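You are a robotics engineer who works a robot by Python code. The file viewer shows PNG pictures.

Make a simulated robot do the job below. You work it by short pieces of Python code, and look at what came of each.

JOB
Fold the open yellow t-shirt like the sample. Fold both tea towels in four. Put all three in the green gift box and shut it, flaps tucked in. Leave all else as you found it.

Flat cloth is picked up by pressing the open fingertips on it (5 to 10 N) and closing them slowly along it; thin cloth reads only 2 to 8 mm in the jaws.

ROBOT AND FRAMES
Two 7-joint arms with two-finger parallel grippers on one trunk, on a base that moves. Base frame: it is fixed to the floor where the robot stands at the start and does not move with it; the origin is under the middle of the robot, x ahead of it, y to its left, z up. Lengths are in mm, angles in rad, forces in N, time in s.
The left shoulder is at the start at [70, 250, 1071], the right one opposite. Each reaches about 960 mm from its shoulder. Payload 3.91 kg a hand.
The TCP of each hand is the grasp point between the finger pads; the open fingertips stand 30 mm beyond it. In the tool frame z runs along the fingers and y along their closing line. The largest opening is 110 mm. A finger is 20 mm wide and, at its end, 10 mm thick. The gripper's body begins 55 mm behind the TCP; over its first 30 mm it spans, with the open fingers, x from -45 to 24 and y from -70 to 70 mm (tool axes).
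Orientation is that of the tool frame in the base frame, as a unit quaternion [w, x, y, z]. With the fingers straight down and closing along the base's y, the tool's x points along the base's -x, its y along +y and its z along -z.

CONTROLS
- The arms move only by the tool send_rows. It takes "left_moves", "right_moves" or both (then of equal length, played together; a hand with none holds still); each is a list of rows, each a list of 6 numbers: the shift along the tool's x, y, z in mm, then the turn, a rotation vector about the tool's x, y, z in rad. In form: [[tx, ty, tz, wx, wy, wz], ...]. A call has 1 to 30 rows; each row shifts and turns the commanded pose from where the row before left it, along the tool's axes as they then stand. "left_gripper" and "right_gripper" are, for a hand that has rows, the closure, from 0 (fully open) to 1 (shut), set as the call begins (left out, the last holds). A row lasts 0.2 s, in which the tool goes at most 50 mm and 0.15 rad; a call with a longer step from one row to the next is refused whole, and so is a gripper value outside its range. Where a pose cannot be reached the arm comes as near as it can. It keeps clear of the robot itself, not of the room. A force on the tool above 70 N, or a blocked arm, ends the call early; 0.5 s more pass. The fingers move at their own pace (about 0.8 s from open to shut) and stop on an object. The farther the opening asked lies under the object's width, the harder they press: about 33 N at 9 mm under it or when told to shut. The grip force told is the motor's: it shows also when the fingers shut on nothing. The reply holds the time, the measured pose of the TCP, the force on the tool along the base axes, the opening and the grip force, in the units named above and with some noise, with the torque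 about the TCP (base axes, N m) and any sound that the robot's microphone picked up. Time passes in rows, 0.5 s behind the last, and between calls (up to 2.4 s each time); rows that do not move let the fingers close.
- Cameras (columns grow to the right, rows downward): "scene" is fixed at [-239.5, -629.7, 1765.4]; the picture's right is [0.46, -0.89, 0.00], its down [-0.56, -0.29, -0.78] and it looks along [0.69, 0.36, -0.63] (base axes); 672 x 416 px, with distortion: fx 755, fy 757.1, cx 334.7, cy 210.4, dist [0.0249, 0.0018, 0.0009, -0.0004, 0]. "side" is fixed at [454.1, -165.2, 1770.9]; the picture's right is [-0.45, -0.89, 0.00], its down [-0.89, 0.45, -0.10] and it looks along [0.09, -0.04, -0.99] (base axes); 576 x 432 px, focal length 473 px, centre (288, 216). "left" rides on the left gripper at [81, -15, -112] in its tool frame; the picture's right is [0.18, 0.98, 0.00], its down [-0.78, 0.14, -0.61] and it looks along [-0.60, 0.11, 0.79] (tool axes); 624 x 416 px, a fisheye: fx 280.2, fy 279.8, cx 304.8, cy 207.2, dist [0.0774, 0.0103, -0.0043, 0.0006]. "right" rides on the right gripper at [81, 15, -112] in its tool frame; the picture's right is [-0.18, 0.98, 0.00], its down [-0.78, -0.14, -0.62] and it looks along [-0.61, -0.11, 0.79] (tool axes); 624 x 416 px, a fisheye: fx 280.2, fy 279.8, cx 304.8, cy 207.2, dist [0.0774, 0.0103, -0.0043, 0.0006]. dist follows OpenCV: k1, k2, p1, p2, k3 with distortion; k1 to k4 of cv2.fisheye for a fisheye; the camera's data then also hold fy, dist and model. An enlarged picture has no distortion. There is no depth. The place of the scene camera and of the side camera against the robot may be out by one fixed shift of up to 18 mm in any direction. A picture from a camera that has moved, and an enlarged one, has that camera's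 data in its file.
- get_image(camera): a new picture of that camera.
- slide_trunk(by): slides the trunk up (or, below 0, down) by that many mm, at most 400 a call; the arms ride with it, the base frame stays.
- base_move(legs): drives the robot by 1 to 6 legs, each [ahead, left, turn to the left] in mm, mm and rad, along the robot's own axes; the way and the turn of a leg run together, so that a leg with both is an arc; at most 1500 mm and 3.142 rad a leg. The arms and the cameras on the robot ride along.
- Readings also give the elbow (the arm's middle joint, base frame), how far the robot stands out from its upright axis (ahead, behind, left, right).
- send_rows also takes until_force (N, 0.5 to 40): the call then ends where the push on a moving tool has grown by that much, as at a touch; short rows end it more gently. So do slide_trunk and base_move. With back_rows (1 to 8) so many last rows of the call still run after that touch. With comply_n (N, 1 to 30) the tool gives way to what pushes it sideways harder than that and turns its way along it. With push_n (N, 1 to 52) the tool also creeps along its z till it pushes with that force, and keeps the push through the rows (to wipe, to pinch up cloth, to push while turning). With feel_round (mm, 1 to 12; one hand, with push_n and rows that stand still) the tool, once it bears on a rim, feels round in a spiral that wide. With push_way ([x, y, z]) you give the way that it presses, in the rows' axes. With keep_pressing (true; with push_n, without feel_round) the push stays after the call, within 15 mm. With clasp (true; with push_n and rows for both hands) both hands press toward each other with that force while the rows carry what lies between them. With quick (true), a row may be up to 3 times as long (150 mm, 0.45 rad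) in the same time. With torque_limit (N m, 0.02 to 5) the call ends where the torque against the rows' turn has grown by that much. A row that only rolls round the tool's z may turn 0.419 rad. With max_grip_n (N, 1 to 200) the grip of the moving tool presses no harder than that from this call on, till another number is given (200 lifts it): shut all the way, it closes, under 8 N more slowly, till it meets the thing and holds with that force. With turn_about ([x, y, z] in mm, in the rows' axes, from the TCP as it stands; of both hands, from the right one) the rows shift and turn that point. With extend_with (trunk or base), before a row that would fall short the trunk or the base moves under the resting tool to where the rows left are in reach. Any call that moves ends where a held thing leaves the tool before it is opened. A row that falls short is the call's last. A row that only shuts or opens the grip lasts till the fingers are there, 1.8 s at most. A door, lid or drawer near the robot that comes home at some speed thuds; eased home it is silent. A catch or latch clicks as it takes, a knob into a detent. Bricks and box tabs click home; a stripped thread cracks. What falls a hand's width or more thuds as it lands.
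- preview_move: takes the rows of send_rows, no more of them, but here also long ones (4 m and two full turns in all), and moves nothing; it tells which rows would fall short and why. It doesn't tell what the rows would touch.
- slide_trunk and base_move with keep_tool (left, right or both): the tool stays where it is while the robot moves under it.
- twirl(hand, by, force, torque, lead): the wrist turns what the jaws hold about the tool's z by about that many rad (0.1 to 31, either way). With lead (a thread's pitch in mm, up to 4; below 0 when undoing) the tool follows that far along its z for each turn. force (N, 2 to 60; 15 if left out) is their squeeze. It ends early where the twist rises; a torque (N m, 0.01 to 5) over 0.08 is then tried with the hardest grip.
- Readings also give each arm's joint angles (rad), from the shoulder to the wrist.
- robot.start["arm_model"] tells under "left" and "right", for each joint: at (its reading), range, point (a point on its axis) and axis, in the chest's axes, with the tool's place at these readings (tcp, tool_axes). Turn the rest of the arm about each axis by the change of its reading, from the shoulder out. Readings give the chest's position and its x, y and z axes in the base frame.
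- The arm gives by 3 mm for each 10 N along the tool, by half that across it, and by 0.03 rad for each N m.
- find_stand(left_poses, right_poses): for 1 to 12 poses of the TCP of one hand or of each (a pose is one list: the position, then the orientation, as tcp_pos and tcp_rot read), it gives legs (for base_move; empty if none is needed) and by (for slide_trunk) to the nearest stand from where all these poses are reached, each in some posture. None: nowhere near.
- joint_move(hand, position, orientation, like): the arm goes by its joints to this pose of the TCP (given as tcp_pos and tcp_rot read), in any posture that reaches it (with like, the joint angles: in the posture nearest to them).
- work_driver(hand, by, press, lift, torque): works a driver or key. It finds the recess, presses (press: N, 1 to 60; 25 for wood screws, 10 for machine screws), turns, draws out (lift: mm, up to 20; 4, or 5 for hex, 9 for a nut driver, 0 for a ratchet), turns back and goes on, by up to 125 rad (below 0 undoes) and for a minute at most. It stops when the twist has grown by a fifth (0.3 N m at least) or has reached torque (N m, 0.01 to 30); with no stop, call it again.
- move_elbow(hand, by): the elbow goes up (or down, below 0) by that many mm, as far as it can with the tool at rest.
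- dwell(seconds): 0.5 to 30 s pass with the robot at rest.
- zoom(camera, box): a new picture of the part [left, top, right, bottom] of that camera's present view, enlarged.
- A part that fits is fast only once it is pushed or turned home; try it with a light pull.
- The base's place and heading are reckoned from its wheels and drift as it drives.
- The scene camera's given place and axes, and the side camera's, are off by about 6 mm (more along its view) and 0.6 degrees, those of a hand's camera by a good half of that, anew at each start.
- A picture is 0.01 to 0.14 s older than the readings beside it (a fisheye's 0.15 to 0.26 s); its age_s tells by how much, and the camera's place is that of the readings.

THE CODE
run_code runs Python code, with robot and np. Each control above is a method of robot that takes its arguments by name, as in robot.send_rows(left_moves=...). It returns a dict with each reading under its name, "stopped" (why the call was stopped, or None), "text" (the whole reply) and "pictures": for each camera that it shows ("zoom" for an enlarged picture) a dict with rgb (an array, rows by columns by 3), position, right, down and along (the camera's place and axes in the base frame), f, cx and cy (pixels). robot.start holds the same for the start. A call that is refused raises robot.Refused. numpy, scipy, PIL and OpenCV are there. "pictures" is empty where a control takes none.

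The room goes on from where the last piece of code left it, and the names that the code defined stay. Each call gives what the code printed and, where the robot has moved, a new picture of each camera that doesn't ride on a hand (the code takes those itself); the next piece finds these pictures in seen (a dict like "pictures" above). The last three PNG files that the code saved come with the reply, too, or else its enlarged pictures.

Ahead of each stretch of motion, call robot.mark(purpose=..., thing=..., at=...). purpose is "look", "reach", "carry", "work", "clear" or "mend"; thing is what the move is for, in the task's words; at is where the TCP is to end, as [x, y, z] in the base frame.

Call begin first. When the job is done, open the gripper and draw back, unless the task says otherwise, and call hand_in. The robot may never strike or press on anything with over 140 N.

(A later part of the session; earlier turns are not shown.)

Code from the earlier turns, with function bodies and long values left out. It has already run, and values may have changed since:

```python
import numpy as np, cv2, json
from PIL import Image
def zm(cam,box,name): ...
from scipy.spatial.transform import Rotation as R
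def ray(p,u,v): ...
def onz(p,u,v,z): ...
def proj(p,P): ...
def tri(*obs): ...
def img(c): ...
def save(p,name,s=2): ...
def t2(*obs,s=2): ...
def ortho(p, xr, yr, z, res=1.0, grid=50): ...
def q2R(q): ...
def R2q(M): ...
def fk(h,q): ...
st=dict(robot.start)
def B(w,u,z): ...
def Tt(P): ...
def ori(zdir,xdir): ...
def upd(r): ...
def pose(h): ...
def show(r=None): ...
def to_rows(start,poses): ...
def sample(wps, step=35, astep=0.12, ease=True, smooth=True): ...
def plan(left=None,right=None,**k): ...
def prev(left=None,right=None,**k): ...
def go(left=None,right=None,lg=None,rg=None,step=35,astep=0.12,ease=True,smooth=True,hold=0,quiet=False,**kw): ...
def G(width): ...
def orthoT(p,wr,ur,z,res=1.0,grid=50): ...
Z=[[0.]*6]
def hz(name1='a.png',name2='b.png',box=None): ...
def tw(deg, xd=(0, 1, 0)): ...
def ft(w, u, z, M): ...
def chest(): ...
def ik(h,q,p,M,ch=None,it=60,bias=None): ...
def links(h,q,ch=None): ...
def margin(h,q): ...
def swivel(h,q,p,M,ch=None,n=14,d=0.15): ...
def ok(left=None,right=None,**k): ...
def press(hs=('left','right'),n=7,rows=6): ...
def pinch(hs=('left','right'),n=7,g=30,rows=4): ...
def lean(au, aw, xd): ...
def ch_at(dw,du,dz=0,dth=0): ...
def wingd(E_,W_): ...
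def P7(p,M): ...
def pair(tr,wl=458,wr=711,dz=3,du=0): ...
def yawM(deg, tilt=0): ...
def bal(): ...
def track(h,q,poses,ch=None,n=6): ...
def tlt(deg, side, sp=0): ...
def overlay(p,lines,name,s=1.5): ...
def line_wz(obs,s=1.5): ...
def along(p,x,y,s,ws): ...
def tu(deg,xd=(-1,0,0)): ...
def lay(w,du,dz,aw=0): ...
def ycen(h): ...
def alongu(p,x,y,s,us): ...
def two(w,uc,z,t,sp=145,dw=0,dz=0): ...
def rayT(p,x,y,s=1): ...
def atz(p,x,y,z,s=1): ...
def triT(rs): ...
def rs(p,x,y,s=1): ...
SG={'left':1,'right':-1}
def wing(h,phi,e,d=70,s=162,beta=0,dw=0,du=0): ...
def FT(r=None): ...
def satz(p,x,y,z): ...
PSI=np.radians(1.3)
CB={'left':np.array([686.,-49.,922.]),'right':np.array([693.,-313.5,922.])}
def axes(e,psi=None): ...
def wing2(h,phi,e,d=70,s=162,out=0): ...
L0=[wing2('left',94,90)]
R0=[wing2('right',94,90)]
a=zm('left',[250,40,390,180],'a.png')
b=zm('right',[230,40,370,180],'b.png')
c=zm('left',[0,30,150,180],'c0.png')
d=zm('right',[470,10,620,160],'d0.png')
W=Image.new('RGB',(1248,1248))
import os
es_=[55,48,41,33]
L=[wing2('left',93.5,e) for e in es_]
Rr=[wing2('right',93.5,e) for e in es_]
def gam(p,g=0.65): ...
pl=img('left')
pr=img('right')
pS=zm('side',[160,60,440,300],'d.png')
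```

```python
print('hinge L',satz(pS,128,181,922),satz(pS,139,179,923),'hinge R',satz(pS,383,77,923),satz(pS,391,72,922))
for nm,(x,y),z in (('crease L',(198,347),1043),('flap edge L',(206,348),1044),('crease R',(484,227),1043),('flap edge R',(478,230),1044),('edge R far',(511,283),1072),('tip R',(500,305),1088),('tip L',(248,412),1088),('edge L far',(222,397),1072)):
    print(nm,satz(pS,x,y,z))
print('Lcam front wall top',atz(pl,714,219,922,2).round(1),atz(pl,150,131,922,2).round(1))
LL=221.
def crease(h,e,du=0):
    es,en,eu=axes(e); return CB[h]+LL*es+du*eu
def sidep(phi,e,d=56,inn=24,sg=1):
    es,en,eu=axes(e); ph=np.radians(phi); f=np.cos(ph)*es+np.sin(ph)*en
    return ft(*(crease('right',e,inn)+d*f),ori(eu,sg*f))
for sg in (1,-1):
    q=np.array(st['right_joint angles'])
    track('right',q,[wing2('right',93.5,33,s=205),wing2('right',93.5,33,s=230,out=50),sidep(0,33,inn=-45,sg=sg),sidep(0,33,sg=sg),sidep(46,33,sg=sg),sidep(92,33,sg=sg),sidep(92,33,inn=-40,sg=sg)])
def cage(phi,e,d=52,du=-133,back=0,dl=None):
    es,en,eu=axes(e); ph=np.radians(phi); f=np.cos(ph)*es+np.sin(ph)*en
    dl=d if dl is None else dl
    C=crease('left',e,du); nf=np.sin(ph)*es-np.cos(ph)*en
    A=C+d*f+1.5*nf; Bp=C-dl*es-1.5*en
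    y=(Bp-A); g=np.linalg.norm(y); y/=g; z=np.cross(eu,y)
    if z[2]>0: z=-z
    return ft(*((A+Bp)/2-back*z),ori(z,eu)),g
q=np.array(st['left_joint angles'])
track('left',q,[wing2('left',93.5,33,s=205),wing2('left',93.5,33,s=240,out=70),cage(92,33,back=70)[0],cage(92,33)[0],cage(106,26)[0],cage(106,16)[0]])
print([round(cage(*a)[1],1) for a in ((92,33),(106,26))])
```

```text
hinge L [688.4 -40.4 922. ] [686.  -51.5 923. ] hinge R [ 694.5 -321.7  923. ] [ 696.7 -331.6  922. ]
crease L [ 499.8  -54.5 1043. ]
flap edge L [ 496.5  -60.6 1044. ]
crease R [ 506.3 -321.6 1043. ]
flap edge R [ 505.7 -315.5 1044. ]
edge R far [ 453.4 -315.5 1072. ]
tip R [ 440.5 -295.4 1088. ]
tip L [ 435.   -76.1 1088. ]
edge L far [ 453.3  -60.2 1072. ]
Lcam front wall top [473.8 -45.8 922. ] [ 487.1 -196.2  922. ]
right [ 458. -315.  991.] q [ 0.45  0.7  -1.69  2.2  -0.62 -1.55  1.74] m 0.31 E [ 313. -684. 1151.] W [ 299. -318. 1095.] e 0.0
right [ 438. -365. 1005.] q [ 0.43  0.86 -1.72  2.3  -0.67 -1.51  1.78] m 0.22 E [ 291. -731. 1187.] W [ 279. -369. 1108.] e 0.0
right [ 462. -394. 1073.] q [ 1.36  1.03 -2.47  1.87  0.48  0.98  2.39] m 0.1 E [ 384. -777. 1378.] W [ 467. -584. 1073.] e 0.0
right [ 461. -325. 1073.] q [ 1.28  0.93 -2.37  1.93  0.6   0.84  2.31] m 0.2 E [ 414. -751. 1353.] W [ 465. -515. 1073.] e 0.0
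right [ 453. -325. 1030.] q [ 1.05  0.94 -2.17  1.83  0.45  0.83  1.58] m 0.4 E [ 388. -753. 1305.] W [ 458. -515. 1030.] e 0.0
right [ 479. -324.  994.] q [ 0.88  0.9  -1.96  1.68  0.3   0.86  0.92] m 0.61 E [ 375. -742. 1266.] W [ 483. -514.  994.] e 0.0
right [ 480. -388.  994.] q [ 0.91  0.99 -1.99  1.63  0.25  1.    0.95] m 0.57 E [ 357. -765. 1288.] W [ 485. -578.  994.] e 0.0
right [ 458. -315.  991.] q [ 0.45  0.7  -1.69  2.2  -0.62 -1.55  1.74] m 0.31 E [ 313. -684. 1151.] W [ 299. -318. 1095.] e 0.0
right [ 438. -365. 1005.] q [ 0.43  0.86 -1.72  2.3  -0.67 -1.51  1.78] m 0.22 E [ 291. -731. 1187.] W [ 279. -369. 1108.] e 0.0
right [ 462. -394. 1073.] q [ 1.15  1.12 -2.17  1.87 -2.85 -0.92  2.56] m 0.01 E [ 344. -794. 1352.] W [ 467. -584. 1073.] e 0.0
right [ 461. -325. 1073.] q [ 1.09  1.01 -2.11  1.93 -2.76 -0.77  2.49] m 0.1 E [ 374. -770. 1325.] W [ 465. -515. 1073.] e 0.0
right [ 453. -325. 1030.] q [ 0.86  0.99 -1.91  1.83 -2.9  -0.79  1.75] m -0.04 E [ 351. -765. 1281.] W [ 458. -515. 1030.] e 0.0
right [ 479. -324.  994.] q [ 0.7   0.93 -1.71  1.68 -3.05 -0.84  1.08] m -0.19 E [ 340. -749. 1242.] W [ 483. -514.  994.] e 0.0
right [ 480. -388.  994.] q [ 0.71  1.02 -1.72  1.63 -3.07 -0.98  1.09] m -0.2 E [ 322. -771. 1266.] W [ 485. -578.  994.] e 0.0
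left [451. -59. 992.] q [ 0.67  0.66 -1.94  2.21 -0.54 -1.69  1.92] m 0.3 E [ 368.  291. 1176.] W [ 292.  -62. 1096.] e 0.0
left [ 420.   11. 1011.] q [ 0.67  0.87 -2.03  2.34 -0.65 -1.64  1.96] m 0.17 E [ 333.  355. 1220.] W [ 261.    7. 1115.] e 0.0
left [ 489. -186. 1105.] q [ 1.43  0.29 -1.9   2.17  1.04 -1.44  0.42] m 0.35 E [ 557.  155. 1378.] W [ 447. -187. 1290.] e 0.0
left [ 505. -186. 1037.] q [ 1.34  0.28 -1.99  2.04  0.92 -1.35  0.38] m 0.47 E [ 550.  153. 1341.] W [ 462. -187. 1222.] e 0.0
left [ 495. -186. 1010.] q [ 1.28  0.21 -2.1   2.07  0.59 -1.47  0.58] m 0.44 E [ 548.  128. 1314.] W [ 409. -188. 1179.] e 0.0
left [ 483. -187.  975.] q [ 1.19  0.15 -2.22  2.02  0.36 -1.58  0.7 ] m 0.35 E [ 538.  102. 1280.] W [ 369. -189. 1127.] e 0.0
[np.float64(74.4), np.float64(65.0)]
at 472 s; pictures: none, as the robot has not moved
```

```python
LL=222.
Rr=[wing2('right',93.5,33,s=200),wing2('right',93.5,33,s=228,out=35),sidep(0,33,inn=-48),sidep(0,33,inn=-15)]
# blend the turn in earlier, once clear of the flap
from scipy.spatial.transform import Slerp
Ma,Mb=Rr[1][1],Rr[2][1]
sl=Slerp([0,1],R.from_matrix([Ma,Mb]))
es,en,eu=axes(33)
Pm=CB['right']+245*es+48*en-68*eu
Rr=[Rr[0],Rr[1],ft(*Pm,sl(0.4).as_matrix()),Rr[2],Rr[3]]
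rows=plan(None,Rr,step=25,astep=0.14); print(len(rows['right']))
# clearance check of hand points against lid+flap slab and the box
def handpts(P,M,op):
    pts=[]
    for zz in (30,0,-30,-55):
        for sy in (-1,1):
            for xx in (-10,10): pts.append((xx,sy*(op/2+14),zz))
    for zz in (-55,-85,-120):
        for sy in (-62,-30,0,30,62):
            for xx in (-24,24): pts.append((xx,sy,zz))
        for sy in (-22,22): pts.append((-45,sy,zz))
    for dx in (-20,20):
        for dy in (-35,35): pts.append((81+dx,dy,-112))
    return np.array([Tt(P+M@np.array(p,float)) for p in pts])
def path_poses(h,rows):
    P,M=pose(h); out=[]
    for r_ in rows:
        P=P+M@np.array(r_[:3]); M=M@R.from_rotvec(r_[3:]).as_matrix(); out.append((P,M))
    return out
def boxdist(X,lo,hi): return np.linalg.norm(np.maximum(0,np.maximum(lo-X,X-hi)),axis=1).min()
for i,(P,M) in enumerate(path_poses('right',rows['right'])):
    X=handpts(P,M,28); Y=np.stack([(X-CB['right'])@es,(X-CB['right'])@en,(X-CB['right'])@eu],1)
    print(i,Tt(P+30*M[:,2]).round(),'lid',boxdist(Y,np.array([0,-2,-2]),np.array([303,2,267])).round(1),'box',boxdist(X,np.array([462,-336,0]),np.array([700,-38,922])).round(1),'table',boxdist(X,np.array([420,-345,770]),np.array([1100,900,817])).round(1))
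print(ok(None,Rr,step=25,astep=0.14))
```

```text
21
0 [ 507. -313.  959.] lid 21.6 box 27.9 table 132.6
1 [ 488. -314.  972.] lid 21.6 box 40.5 table 145.1
2 [ 471. -330.  981.] lid 23.2 box 52.1 table 154.7
3 [ 464. -350.  988.] lid 25.6 box 59.6 table 164.3
4 [ 464. -361.  993.] lid 28.5 box 67.6 table 168.4
5 [ 465. -370.  997.] lid 23.0 box 75.8 table 172.6
6 [ 465. -378. 1001.] lid 34.9 box 84.7 table 176.7
7 [ 464. -384. 1006.] lid 51.5 box 93.9 table 180.5
8 [ 464. -387. 1010.] lid 54.4 box 98.7 table 183.8
9 [ 463. -387. 1015.] lid 53.1 box 99.7 table 186.5
10 [ 462. -384. 1021.] lid 50.4 box 100.4 table 189.7
11 [ 461. -382. 1028.] lid 45.9 box 102.5 table 194.2
12 [ 460. -379. 1035.] lid 42.5 box 106.0 table 199.7
13 [ 460. -377. 1042.] lid 40.9 box 110.4 table 205.6
14 [ 460. -375. 1050.] lid 41.2 box 113.0 table 210.1
15 [ 460. -372. 1057.] lid 42.7 box 116.2 table 214.9
16 [ 460. -370. 1063.] lid 45.6 box 119.7 table 219.7
17 [ 460. -369. 1069.] lid 49.0 box 123.1 table 224.2
18 [ 461. -367. 1073.] lid 52.4 box 126.2 table 220.4
19 [ 461. -349. 1073.] lid 38.3 box 123.5 table 211.2
20 [ 460. -334. 1073.] lid 29.1 box 120.6 table 205.2
21 rows: every row is in reach
True
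at 472 s; pictures: scene, side
```

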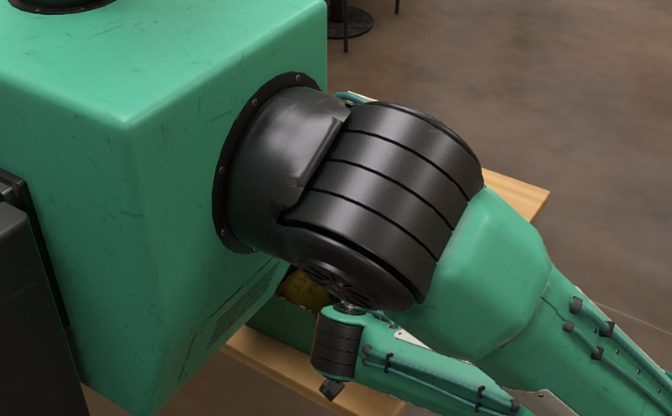

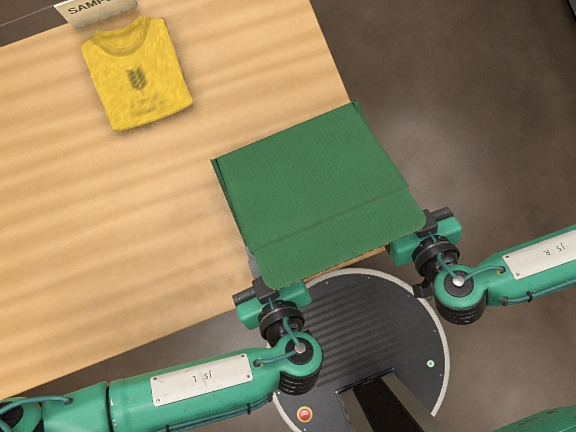

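```python
robot.mark(purpose="reach",thing="green gift box, front flap",at=list(map(float,B(*sidep(0,33)[0]))))
r=upd(robot.send_rows(right_moves=Z*1,right_gripper=G(28))); FT()
if r['right_grip_width']>20:
    r=go(None,Rr,step=25,astep=0.14,hold=1); FT()
pl=img('left'); pr=img('right'); save(gam(pl),'l.png',1.5); save(gam(pr),'r.png',2)
pS=zm('side',[200,60,480,300],'d.png')
```

```text
left F [ 0.2 -1.6  2.9] T [ 0.168 -0.185 -0.16 ] w 2.5 gf 16.0
right F [ 0.1 -0.1 -0.3] T [ 0.014 -0.039  0.01 ] w 27.6 gf 0.1
  > right joints allow a turn about the tool's z of: [0.698, -6.283]
left wuz [486.9 -58.8 967.7] z [ 0.84  0.02 -0.55] x [-0.55 -0.08 -0.83] F [-0.1 -0.4  2.2] w 2.5 gf 16.3 elb [ 377.  289. 1182.] q [ 0.69  0.66 -1.92  2.12 -0.49 -1.59  1.95]
right wuz [ 461.1 -363.4 1073.5] z [-0.02  1.   -0.  ] x [-0.84 -0.02  0.55] F [ 0.2 -0.3 -0.4] w 27.6 gf 0.0 elb [ 360. -786. 1345.] q [ 1.16  1.07 -2.19  1.92  0.36  0.85  2.5 ]
t 478.0 base [ 106. -192.] -0.092 chest z 1438.0
left F [-0.1 -0.4  2.2] T [ 0.103 -0.131 -0.13 ] w 2.5 gf 16.3
right F [ 0.2 -0.3 -0.4] T [0.06  0.006 0.05 ] w 27.6 gf 0.0
at 478 s; pictures: scene, side, l.png, r.png, d.png
```

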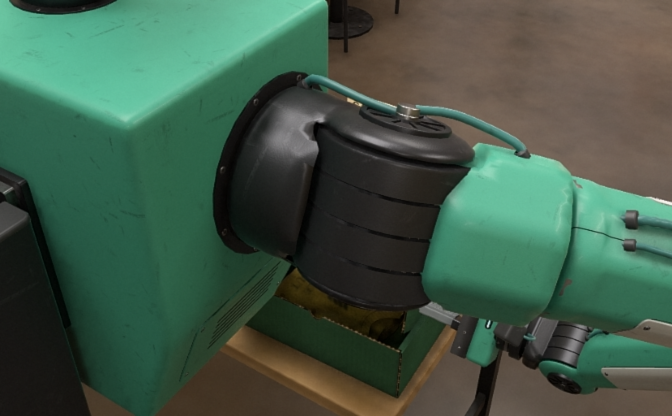

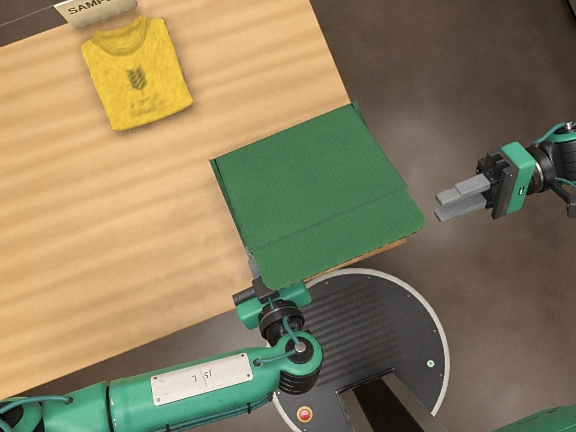

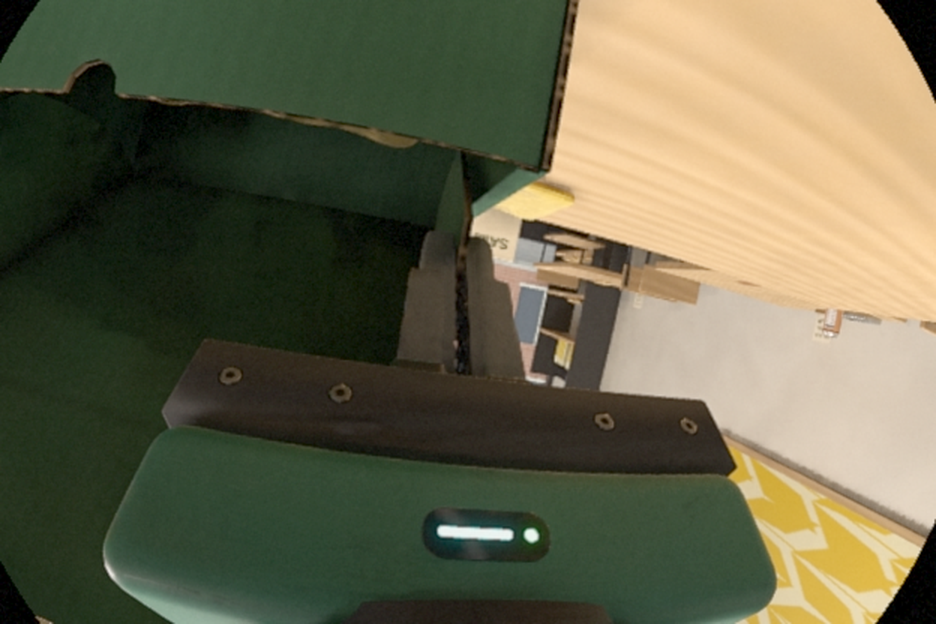

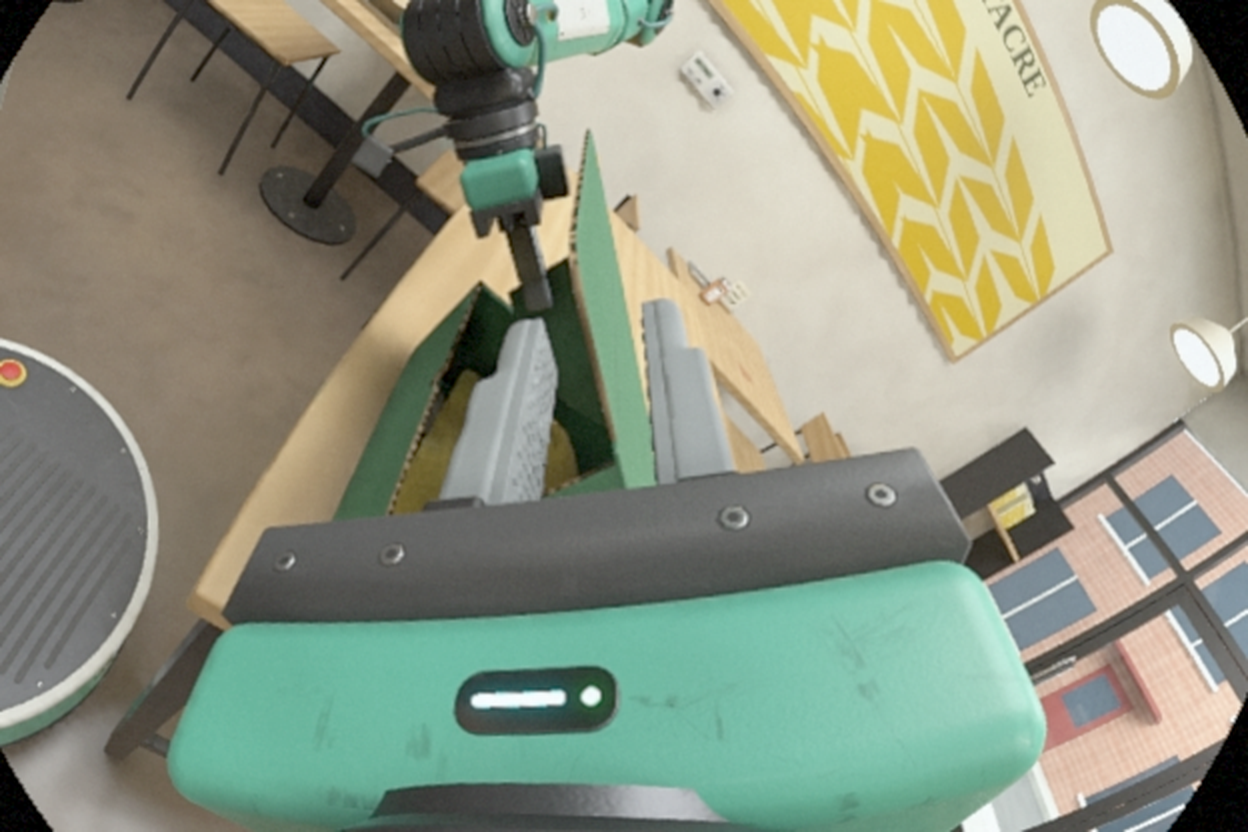

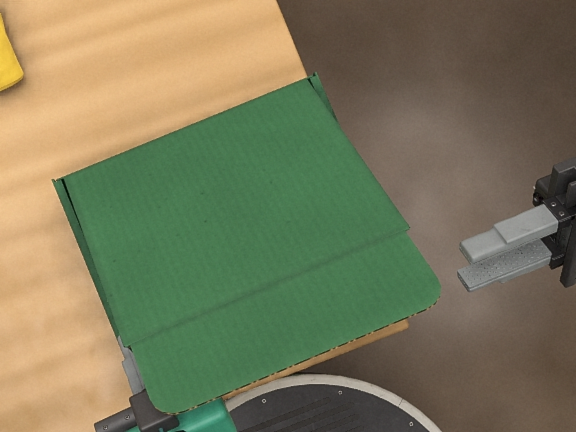

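```python
P,M=pose('right')
for sy in (-1,1):
    for sx in (-1,1):
        X=P+M@np.array([sx*8,sy*13.8,30]); print(sy,sx,Tt(X).round(1))
print('upper tip',satz(pS,459,246,1088),satz(pS,468,262,1097),'lower tip',satz(pS,457,271,1057),satz(pS,468,290,1066))
print('crease R',satz(pS,409,229,1043),'flap edge',satz(pS,404,232,1044),satz(pS,438,284,1072),'tip',satz(pS,427,307,1088))
print('hinge',satz(pS,53,180,922),satz(pS,317,72,922), 'crease L',satz(pS,123,347,1043))
for nm,(x,y) in dict(crease=(616,463),edge=(596,360),corner=(574,255)).items(): print(nm,alongu(pr,x,y,2,[-316,-311,-306]))
print('front wall L top',atz(pr,481,283,922,2).round(1), alongu(pr,481,283,2,[-43]),'flap tip L',alongu(pr,589,129,2,[-75]))
```

```text
-1 -1 [ 459.6 -333.5 1057.5]
-1 1 [ 446.2 -333.8 1066.2]
1 -1 [ 474.7 -333.1 1080.5]
1 1 [ 461.4 -333.4 1089.3]
upper tip [ 475.4 -337.5 1088. ] [ 460.8 -336.  1097. ] lower tip [ 457.1 -338.2 1057. ] [ 439.2 -337.5 1066. ]
crease R [ 505.6 -318.5 1043. ] flap edge [ 504.7 -313.2 1044. ] [ 453.  -314.4 1072. ] tip [ 439.3 -294.1 1088. ]
hinge [690.5 -37.9 922. ] [ 697.4 -329.7  922. ] crease L [ 500.7  -52.2 1043. ]
crease [[509.0, -316.0, 1030.0], [513.0, -311.0, 1027.0], [516.0, -306.0, 1024.0]]
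edge [[471.0, -316.0, 1057.0], [473.0, -311.0, 1055.0], [475.0, -306.0, 1053.0]]
corner [[439.0, -316.0, 1079.0], [440.0, -311.0, 1077.0], [442.0, -306.0, 1075.0]]
front wall L top [460.  -57.9 922. ] [[462.0, -43.0, 915.0]] flap tip L [[433.0, -75.0, 1074.0]]
at 478 s; pictures: none, as the robot has not moved
```

```python
E0=32.5
Rr=[sidep(0,E0,inn=26)]
if ok(None,Rr,step=15):
    r=go(None,Rr,step=15,quiet=True); FT()
    r=upd(robot.send_rows(right_moves=Z*4,right_gripper=1.0,max_grip_n=25)); show(r); FT()
pr=img('right'); save(gam(pr),'r.png',2)
pS=zm('side',[200,60,480,300],'d.png')
```

```text
4 rows: every row is in reach
left F [-0.  -0.8  2.1] T [ 0.13  -0.098 -0.13 ] w 2.5 gf 16.5
right F [ 0.3 -0.4 -0.4] T [ 0.071 -0.003  0.05 ] w 27.6 gf 0.1
  > left_mean force: [0.54, -0.04, 2.73]
  > right_mean force: [-0.25, -0.67, -0.52]
  > right joints allow a turn about the tool's z of: [0.873, -6.283]
left wuz [487.2 -58.2 967.8] z [ 0.84  0.02 -0.55] x [-0.55 -0.08 -0.83] F [1.4 1.  3.1] w 2.5 gf 15.9 elb [ 377.  289. 1182.] q [ 0.69  0.66 -1.92  2.12 -0.49 -1.59  1.95]
right wuz [ 458.8 -322.7 1070.7] z [-0.03  1.   -0.  ] x [-0.84 -0.02  0.54] F [-0.5 -0.5 -0.2] w 1.8 gf 32.9 elb [ 378. -769. 1326.] q [ 1.11  1.   -2.14  1.94  0.41  0.76  2.45]
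t 481.0 base [ 106. -192.] -0.092 chest z 1438.0
left F [1.4 1.  3.1] T [ 0.037  0.034 -0.08 ] w 2.5 gf 15.9
right F [-0.5 -0.5 -0.2] T [-0.114  0.14   0.13 ] w 1.8 gf 32.9
at 481 s; pictures: scene, side, r.png, d.png
```

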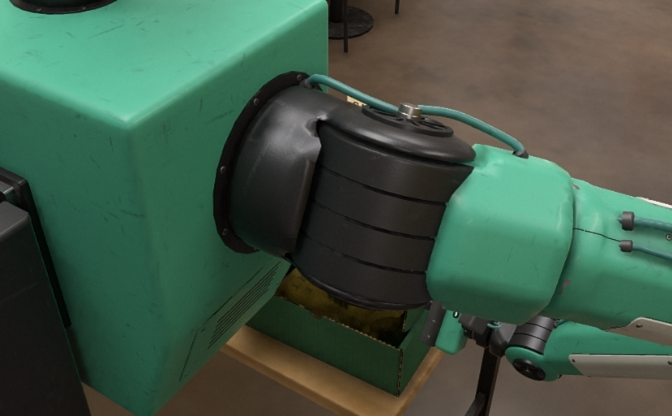

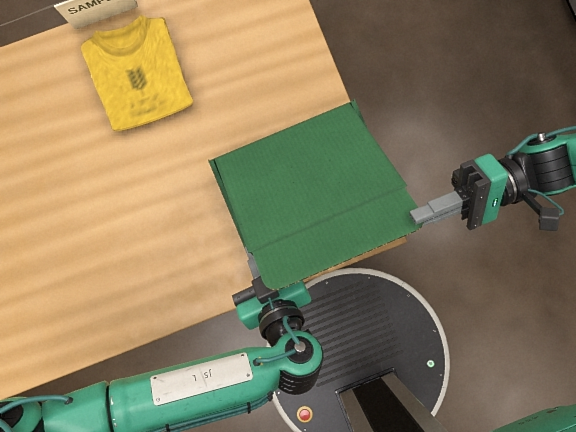

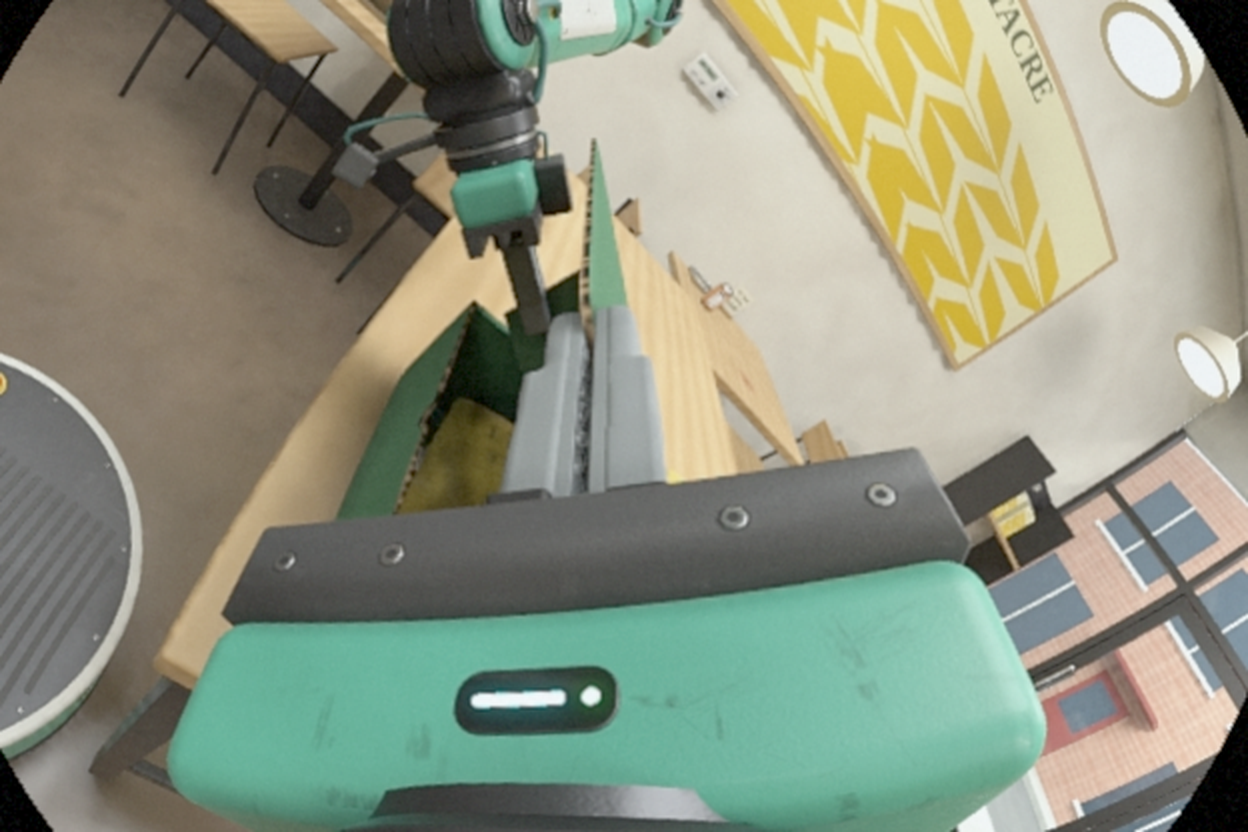

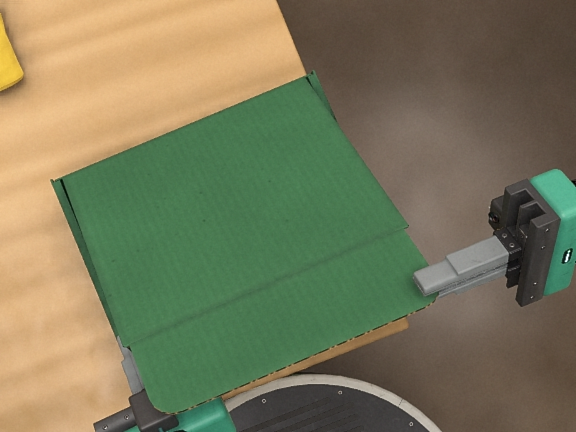

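```python
L1=[wing2('left',93.5,33,s=200),wing2('left',93.5,33,s=226,out=35),wing2('left',93.5,33,s=232,out=85)]
Mc=cage(95,E0)[0][1]
sl=Slerp([0,1],R.from_matrix([L1[-1][1],Mc]))
p0=np.array(L1[-1][0])+30*Tt(L1[-1][1][:,2]); print(p0)
phs=[16,32,48,64,80,95]
Lp=[p0+np.array([4,6,25]),p0+np.array([12,6,55]),p0+np.array([22,0,85]),p0+np.array([30,-20,108]),p0+np.array([36,-55,120]),p0+np.array([40,-100,122])]
L2=[ft(*p,sl(t).as_matrix()) for p,t in zip(Lp,np.array(phs)/95)]
R2=[sidep(a,E0,inn=26) for a in phs]
rows=plan(L1,None,step=25)
es,en,eu=axes(33)
def liddist(P,M,op,phi=0,e=33):
    es,en,eu=axes(e); X=handpts(P,M,op); O=CB['right']
    Y=np.stack([(X-O)@es,(X-O)@en,(X-O)@eu],1); d1=boxdist(Y,np.array([0,-2,-2]),np.array([222,2,269]))
    ph=np.radians(phi); f=np.cos(ph)*es+np.sin(ph)*en; n=np.sin(ph)*es-np.cos(ph)*en; O2=O+222*es
    Y=np.stack([(X-O2)@f,(X-O2)@n,(X-O2)@eu],1); d2=boxdist(Y,np.array([0,-2,4]),np.array([81,2,263]))
    return round(d1,1),round(d2,1)
for P,M in path_poses('left',rows['left']): print(Tt(P+30*M[:,2]).round(),liddist(P,M,28))
for (p,M),a in zip(L2,phs): print(np.round(p),a,liddist(B(*p),M,84,a),liddist(B(*p),M,84,max(0,a-20)))
print(ok(L1+L2,[(None,None)]*3+R2,step=25,astep=0.12))
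```

```text
[451.6032103   26.42817859 990.45881664]
[502. -58. 958.] (np.float64(44.1), np.float64(21.7))
[484. -58. 971.] (np.float64(56.3), np.float64(21.7))
[470. -50. 980.] (np.float64(56.1), np.float64(21.5))
[459. -28. 986.] (np.float64(56.4), np.float64(24.6))
[455.  -7. 989.] (np.float64(58.3), np.float64(37.9))
[453.  15. 990.] (np.float64(67.9), np.float64(43.5))
[452.  26. 990.] (np.float64(75.3), np.float64(48.1))
[ 432.   34. 1034.] 16 (np.float64(58.7), np.float64(41.4)) (np.float64(58.7), np.float64(48.4))
[ 443.   36. 1067.] 32 (np.float64(59.1), np.float64(34.4)) (np.float64(59.1), np.float64(39.3))
[ 456.   31. 1099.] 48 (np.float64(65.4), np.float64(47.4)) (np.float64(65.4), np.float64(37.5))
[ 468.   10. 1125.] 64 (np.float64(73.4), np.float64(67.2)) (np.float64(73.4), np.float64(54.4))
[ 477.  -26. 1138.] 80 (np.float64(80.0), np.float64(78.1)) (np.float64(80.0), np.float64(71.6))
[ 484.  -74. 1141.] 95 (np.float64(84.0), np.float64(82.3)) (np.float64(84.0), np.float64(81.6))
21 rows: left hand would fall short: row 11, 12, 13, 14, 15, 16, 17, 18, 19 (row 11: joint 4 at its end (1 is at the shoulder); short by 10.0 mm and 0.07 rad; another posture of the arm reaches the last pose; with extend_with the robot looks for a place from which the rows are in reach)
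False
at 481 s; pictures: scene, side
```

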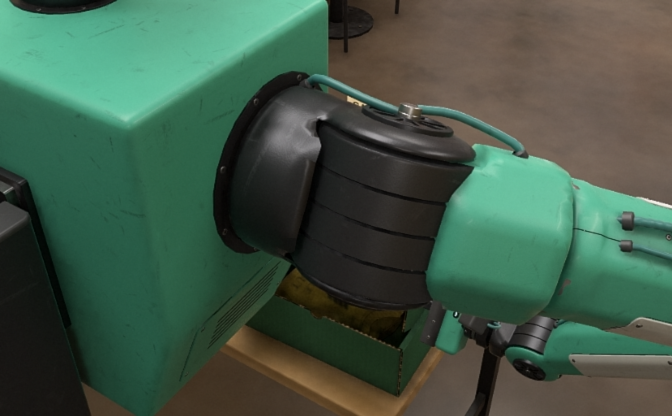

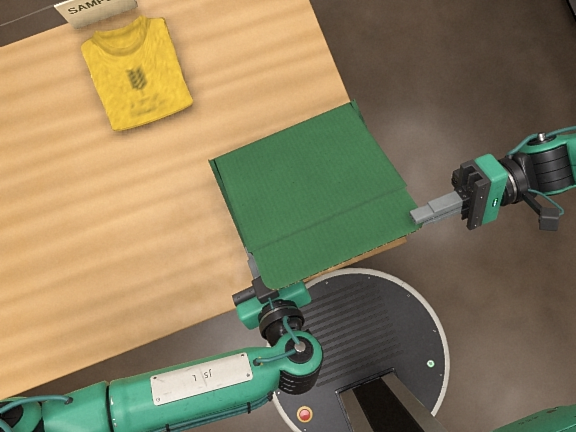

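```python
Lp=[(475,36,1003),(503,40,1022),(527,34,1045),(538,14,1068),(535,-28,1082),(525,-80,1085)]
L2=[ft(*p,sl(t).as_matrix()) for p,t in zip(Lp,np.array(phs)/95)]
for (p,M),a in zip(L2,phs): print(np.round(p),a,liddist(B(*p),M,84,a),liddist(B(*p),M,84,max(0,a-20)))
good=ok(L1+L2,[(None,None)]*3+R2,step=25,astep=0.12)
if good:
    robot.mark(purpose="clear",thing="green gift box, left side flap",at=list(map(float,B(*L1[-1][0]))))
    r=upd(robot.send_rows(left_moves=Z*1,left_gripper=G(28))); FT()
    if r['left_grip_width']>20:
        r=go(L1,None,step=25,quiet=True); FT()
        if not r['stopped']:
            robot.mark(purpose="work",thing="green gift box, fold the front flap down",at=list(map(float,B(*R2[-1][0]))))
            r=go(L2,R2,lg=G(86),step=25,astep=0.11,hold=2); FT()
pl=img('left'); pr=img('right'); save(gam(pl),'l.png',1.5); save(gam(pr),'r.png',2)
pS=zm('side',[200,60,480,300],'d.png')
```

```text
[ 452.   38. 1022.] 16 (np.float64(53.9), np.float64(34.8)) (np.float64(53.9), np.float64(41.6))
[ 482.   44. 1043.] 32 (np.float64(44.8), np.float64(45.4)) (np.float64(44.8), np.float64(43.4))
[ 510.   38. 1069.] 48 (np.float64(36.2), np.float64(42.1)) (np.float64(36.2), np.float64(42.2))
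[ 524.   18. 1094.] 64 (np.float64(26.9), np.float64(32.5)) (np.float64(26.9), np.float64(32.5))
[ 524.  -26. 1110.] 80 (np.float64(26.1), np.float64(25.0)) (np.float64(26.1), np.float64(24.8))
[ 517.  -80. 1114.] 95 (np.float64(40.9), np.float64(39.2)) (np.float64(40.9), np.float64(39.0))
21 rows: every row is in reach
left F [0.3 0.2 0.2] T [-0.015  0.049 -0.02 ] w 28.5 gf 0.0
right F [ 0.6 -0.2  0.2] T [-0.051  0.005  0.09 ] w 1.8 gf 33.1
left F [ 0.3 -0.4  0. ] T [0.028 0.023 0.04 ] w 28.5 gf 0.1
right F [ 0.9  0.3 -0.1] T [-0.042  0.016  0.08 ] w 1.8 gf 32.9
  > left_mean force: [0.15, -0.08, -0.19]
  > right_mean force: [0.52, -0.99, -0.19]
  > left joints allow a turn about the tool's z of: [3.665, -3.316]
  > right joints allow a turn about the tool's z of: [2.443, -4.887]
left wuz [ 517.5  -81.2 1114.2] z [ 0.25  0.01 -0.97] x [-0.02  1.    0.01] F [ 0.2 -0.3 -0.3] w 86.2 gf 0.1 elb [ 528.  241. 1469.] q [ 1.69  0.51 -2.16  2.3   1.01 -1.2   0.38]
right wuz [ 479.5 -322.4  991.2] z [-0.02  1.    0.  ] x [-0.47 -0.   -0.88] F [-0.2 -0.9 -0.4] w 1.9 gf 33.0 elb [ 341. -749. 1241.] q [ 0.7   0.92 -1.72  1.68  0.1   0.83  1.  ]
t 488.0 base [ 106. -192.] -0.092 chest z 1438.2
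left F [ 0.2 -0.3 -0.3] T [0.029 0.013 0.   ] w 86.2 gf 0.1
right F [-0.2 -0.9 -0.4] T [ 0.135  0.274 -0.07 ] w 1.9 gf 33.0
at 488 s; pictures: scene, side, l.png, r.png, d.png
```

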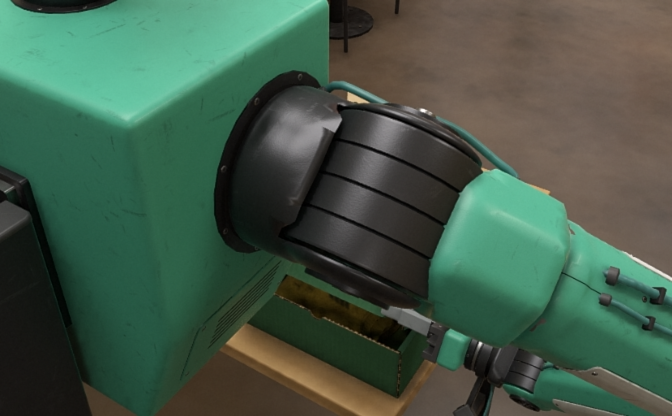

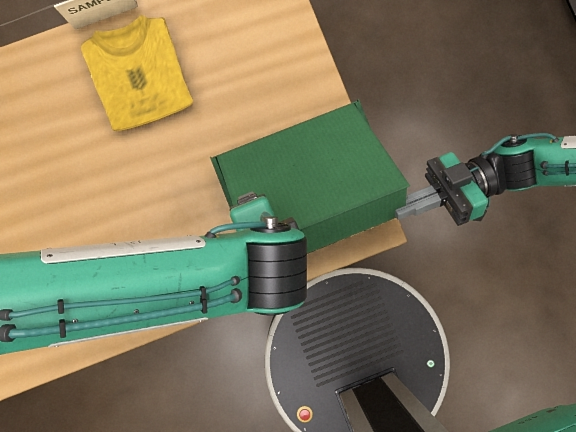

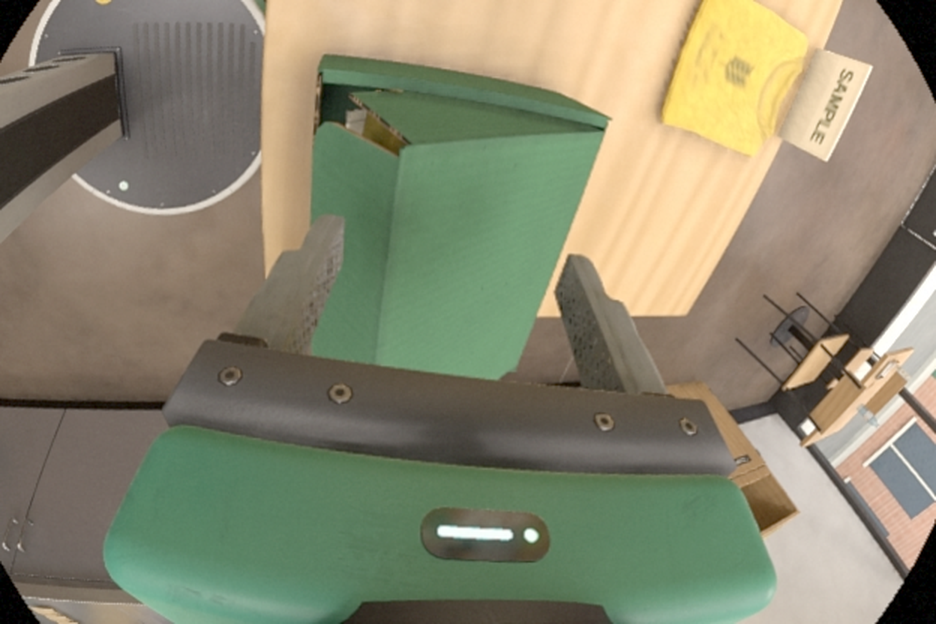

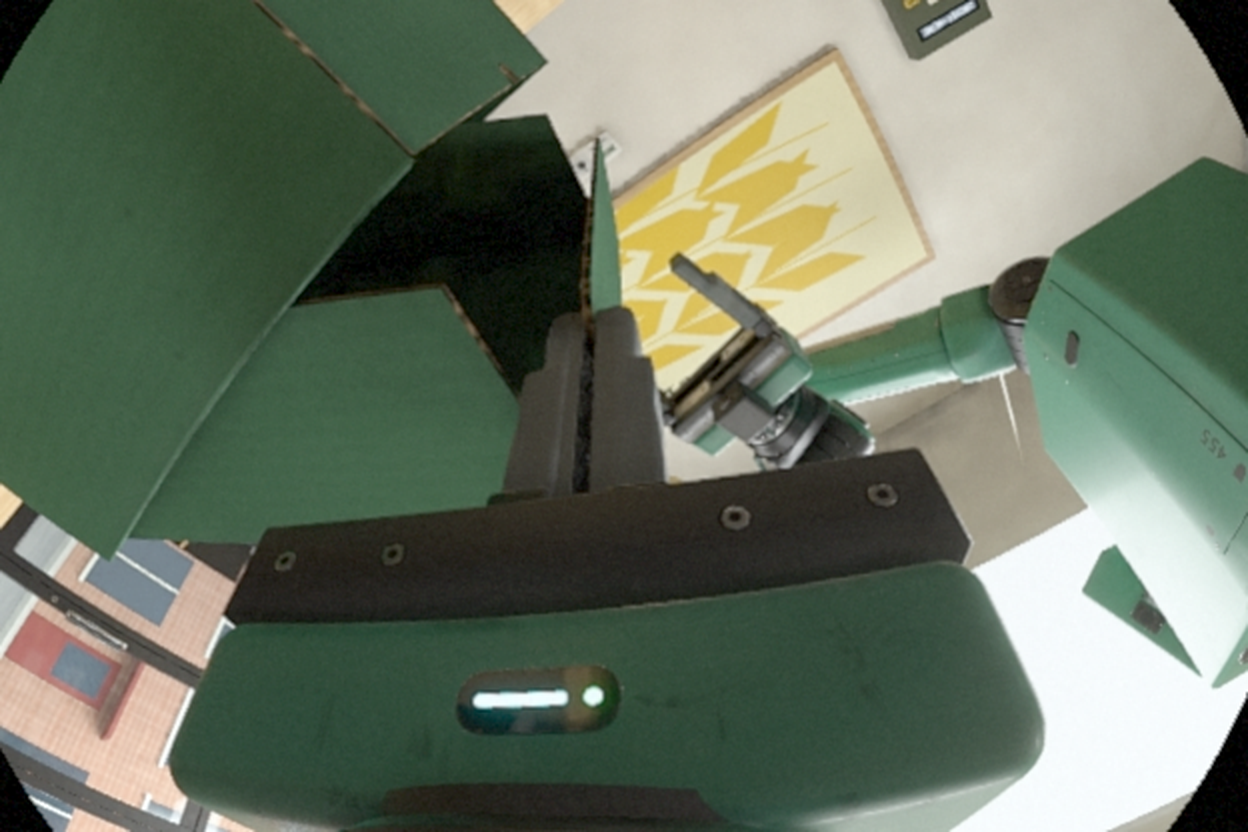

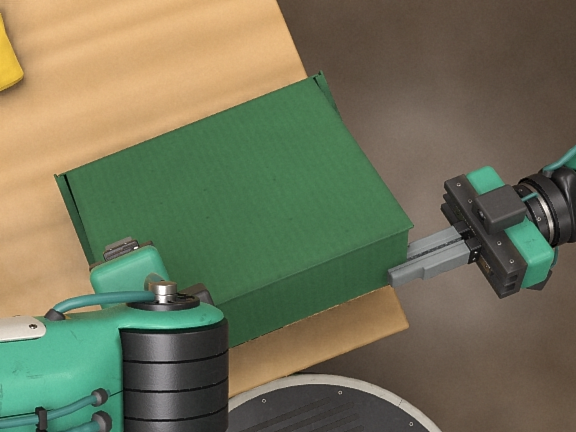

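```python
zl=zm('left',[190,20,430,160],'a.png')
zr=zm('right',[170,0,370,230],'b0.png'); save(gam(zr,0.5),'b.png',1.5); os.remove('b0.png')
zl2=zm('left',[200,30,290,120],'c0.png'); save(gam(zl2,0.8),'c.png',1.5); os.remove('c0.png')
print('side hinge',satz(pS,55,175,922),satz(pS,322,72,922),'crease R',satz(pS,413,227,1042))
```

```text
side hinge [694.6 -41.6 922. ] [ 695.5 -334.4  922. ] crease R [ 506.  -322.7 1042. ]
at 488 s; pictures: a.png, b.png, c.png
```

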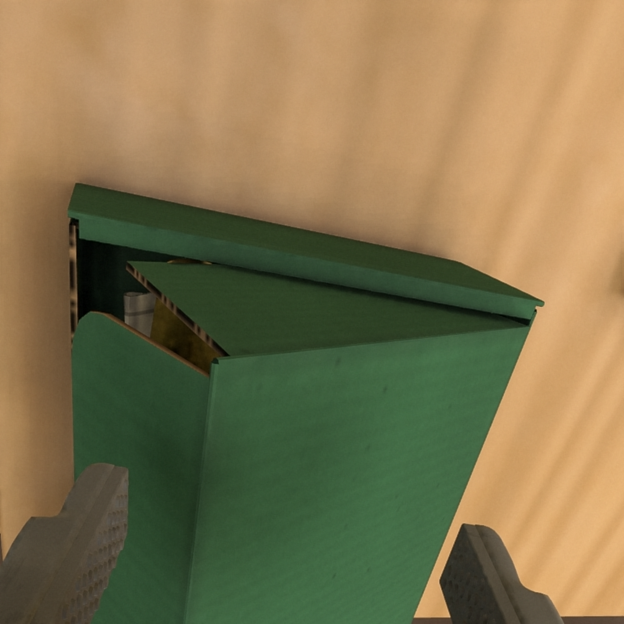

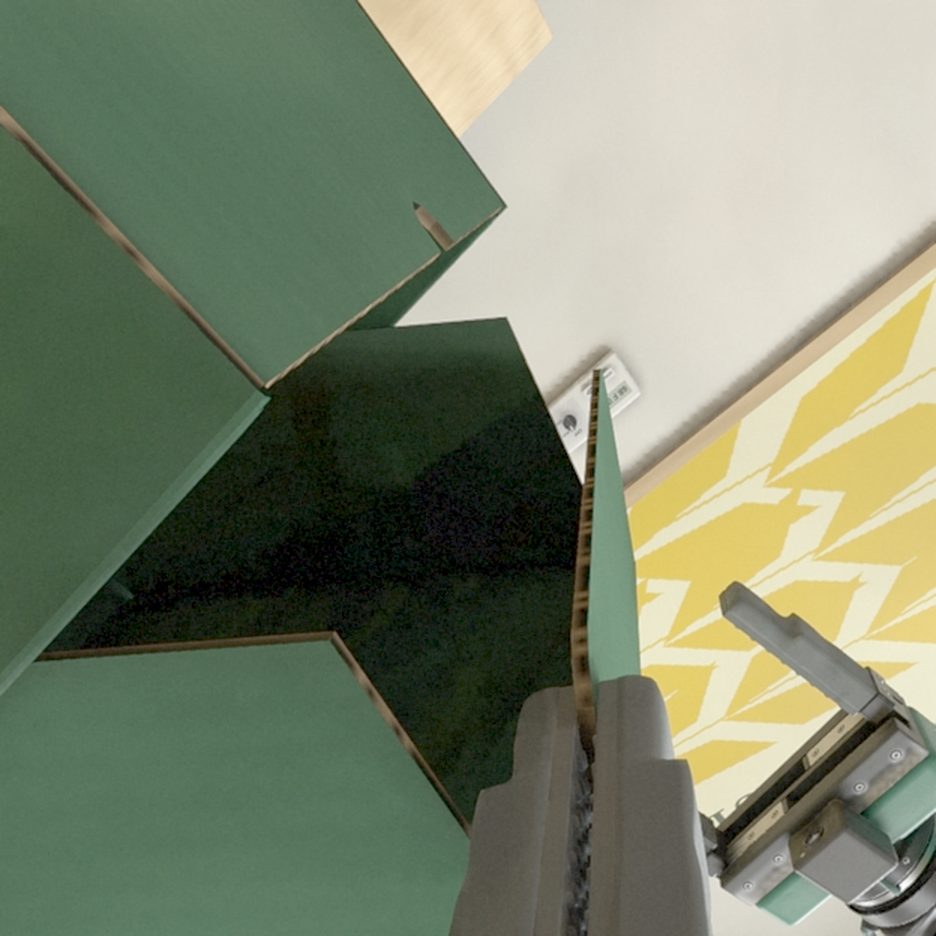

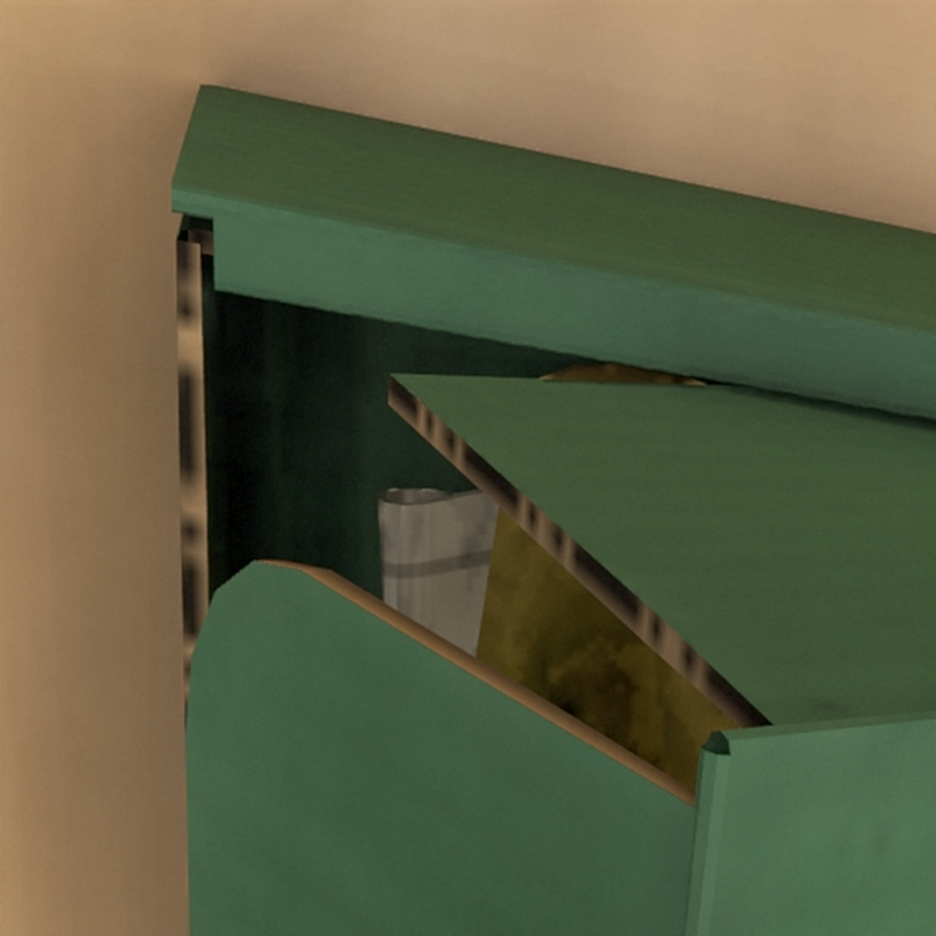

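```python
print('front wall top L outer',atz(zl2,172,190,922,1.5).round(1),'front wall inner',atz(zl2,202,300,922,1.5).round(1),atz(zl2,208,580,922,1.5).round(1),'outer',atz(zl2,181,580,922,1.5).round(1),' side inner',atz(zl2,216,291,922,1.5).round(1))
print('hinge L outer',atz(zl,543,303,922).round(1),'lid corner',atz(zl,530,324,923).round(1))
print('crease end',alongu(zl2,715,742,1.5,[-52,-54,-56,-58]))
print('flap edge at crease',alongu(zl2,693,802,1.5,[-58,-60,-62,-64]))
print('flap corner start',alongu(zl2,330,571,1.5,[-58,-60,-62,-64]))
print('flap tip',alongu(zl2,190,700,1.5,[-80,-85,-90]))
print('wing tip',alongu(zl2,390,375,1.5,[-50,-52,-54]))
P,M=pose('left')
for sy,(x,y) in ((-1,(128,468)),(1,(463,524))):
    X=Tt(P+M@np.array([8,sy*43.1,30])); print(sy,X.round(1),alongu(zl,x,y,1,[X[1]]))
# right cam
print('R front corner',alongu(zr,265,392,1.5,[-328,-332]),'L front corner',alongu(zr,507,207,1.5,[-42]),'R wing tip',alongu(zr,335,633,1.5,[-318]),'L wing tip',alongu(zr,507,318,1.5,[-54]),'flap tip L',alongu(zr,598,368,1.5,[-80]),'flap tip R',alongu(zr,580,625,1.5,[-298]))
P,M=pose('right'); print('pinch',Tt(P+30*M[:,2]).round(1),'tip model',Tt(P+30*M[:,2]+24*M[:,0]).round(1))
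```

```text
front wall top L outer [463.6 -41.4 922. ] front wall inner [466.5 -51.2 922. ] [466.7 -80.  922. ] outer [463.7 -80.5 922. ]  side inner [467.9 -50.1 922. ]
hinge L outer [691.9 -41.5 922. ] lid corner [688.6 -51.9 923. ]
crease end [[504.0, -52.0, 1052.0], [505.0, -54.0, 1045.0], [506.0, -56.0, 1039.0], [507.0, -58.0, 1032.0]]
flap edge at crease [[503.0, -58.0, 1047.0], [504.0, -60.0, 1041.0], [506.0, -62.0, 1035.0], [507.0, -64.0, 1029.0]]
flap corner start [[478.0, -58.0, 998.0], [479.0, -60.0, 990.0], [479.0, -62.0, 982.0], [479.0, -64.0, 974.0]]
flap tip [[466.0, -80.0, 967.0], [465.0, -85.0, 951.0], [465.0, -90.0, 935.0]]
wing tip [[485.0, -50.0, 952.0], [486.0, -52.0, 941.0], [486.0, -54.0, 930.0]]
-1 [ 483.2  -73.7 1074.3] [[481.0, -74.0, 1075.0]]
1 [ 566.6  -71.9 1096.1] [[565.0, -72.0, 1098.0]]
R front corner [[472.0, -328.0, 920.0], [470.0, -332.0, 921.0]] L front corner [[467.0, -42.0, 919.0]] R wing tip [[491.0, -318.0, 944.0]] L wing tip [[488.0, -54.0, 943.0]] flap tip L [[470.0, -80.0, 973.0]] flap tip R [[471.0, -298.0, 970.0]]
pinch [ 479.  -292.4  991.3] tip model [ 467.8 -292.5  970.1]
at 488 s; pictures: none, as the robot has not moved
```

```python
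HL=np.array([690.5,-186.,922.])
def lidtop(e,s=195,up=0,M=None):
    es,en,eu=axes(e,np.radians(0.3)); M=Mc if M is None else M
    return ft(*(HL+s*es-(2+up)*en),M)
R3=[sidep(101,30,inn=26),sidep(104.5,25,inn=26)]
L3=[lidtop(30,up=32),lidtop(25,up=22)]
L3[0]=(tuple(np.array(L3[0][0])+np.array([0,45,0])),L3[0][1])
for (p,M),a,e in zip(L3,(101,104),(30,25)): print(np.round(p),liddist(B(*p),M,10,a,e))
robot.mark(purpose="work",thing="green gift box, tuck the front flap in",at=list(map(float,B(*sidep(104.5,18.7,inn=26)[0]))))
if ok(L3,R3,step=18,astep=0.05):
    r=go(L3,R3,lg=G(8),step=18,astep=0.05,hold=2); FT()
pl=img('left'); save(gam(pl,0.8),'l.png',2)
zr=zm('right',[170,0,370,230],'b0.png'); save(gam(zr,0.5),'b.png',1.5); os.remove('b0.png')
pS=zm('side',[200,60,480,300],'d.png')
```

```text
[ 531. -142. 1078.] (np.float64(19.3), np.float64(24.5))
[ 516. -187. 1055.] (np.float64(10.0), np.float64(15.8))
8 rows: every row is in reach
  > left_mean force: [-0.99, 5.38, 5.57]
  > right_mean force: [1.12, -6.81, -0.86]
  > left joints allow a turn about the tool's z of: [3.84, -4.014]
  > right joints allow a turn about the tool's z of: [2.793, -4.363]
left wuz [ 515.1 -187.4 1056.2] z [ 0.26  0.   -0.97] x [-0.02  1.    0.  ] F [-2.5  3.9  3.6] w 37.4 gf 0.4 elb [ 566.  128. 1408.] q [ 1.52  0.21 -2.11  2.08  0.98 -1.23  0.49]
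right wuz [ 484.4 -325.7  959.1] z [-0.02  1.   -0.01] x [-0.19 -0.01 -0.98] F [ 3.  -5.4 -0.5] w 2.2 gf 32.7 elb [ 334. -737. 1218.] q [ 0.62  0.88 -1.64  1.58  0.04  0.87  0.73]
t 490.5 base [ 106. -192.] -0.092 chest z 1438.1
left F [-2.5  3.9  3.6] T [ 0.116  0.152 -0.08 ] w 37.4 gf 0.4
right F [ 3.  -5.4 -0.5] T [-0.126  0.48  -0.36 ] w 2.2 gf 32.7
at 492 s; pictures: scene, side, l.png, b.png, d.png
```

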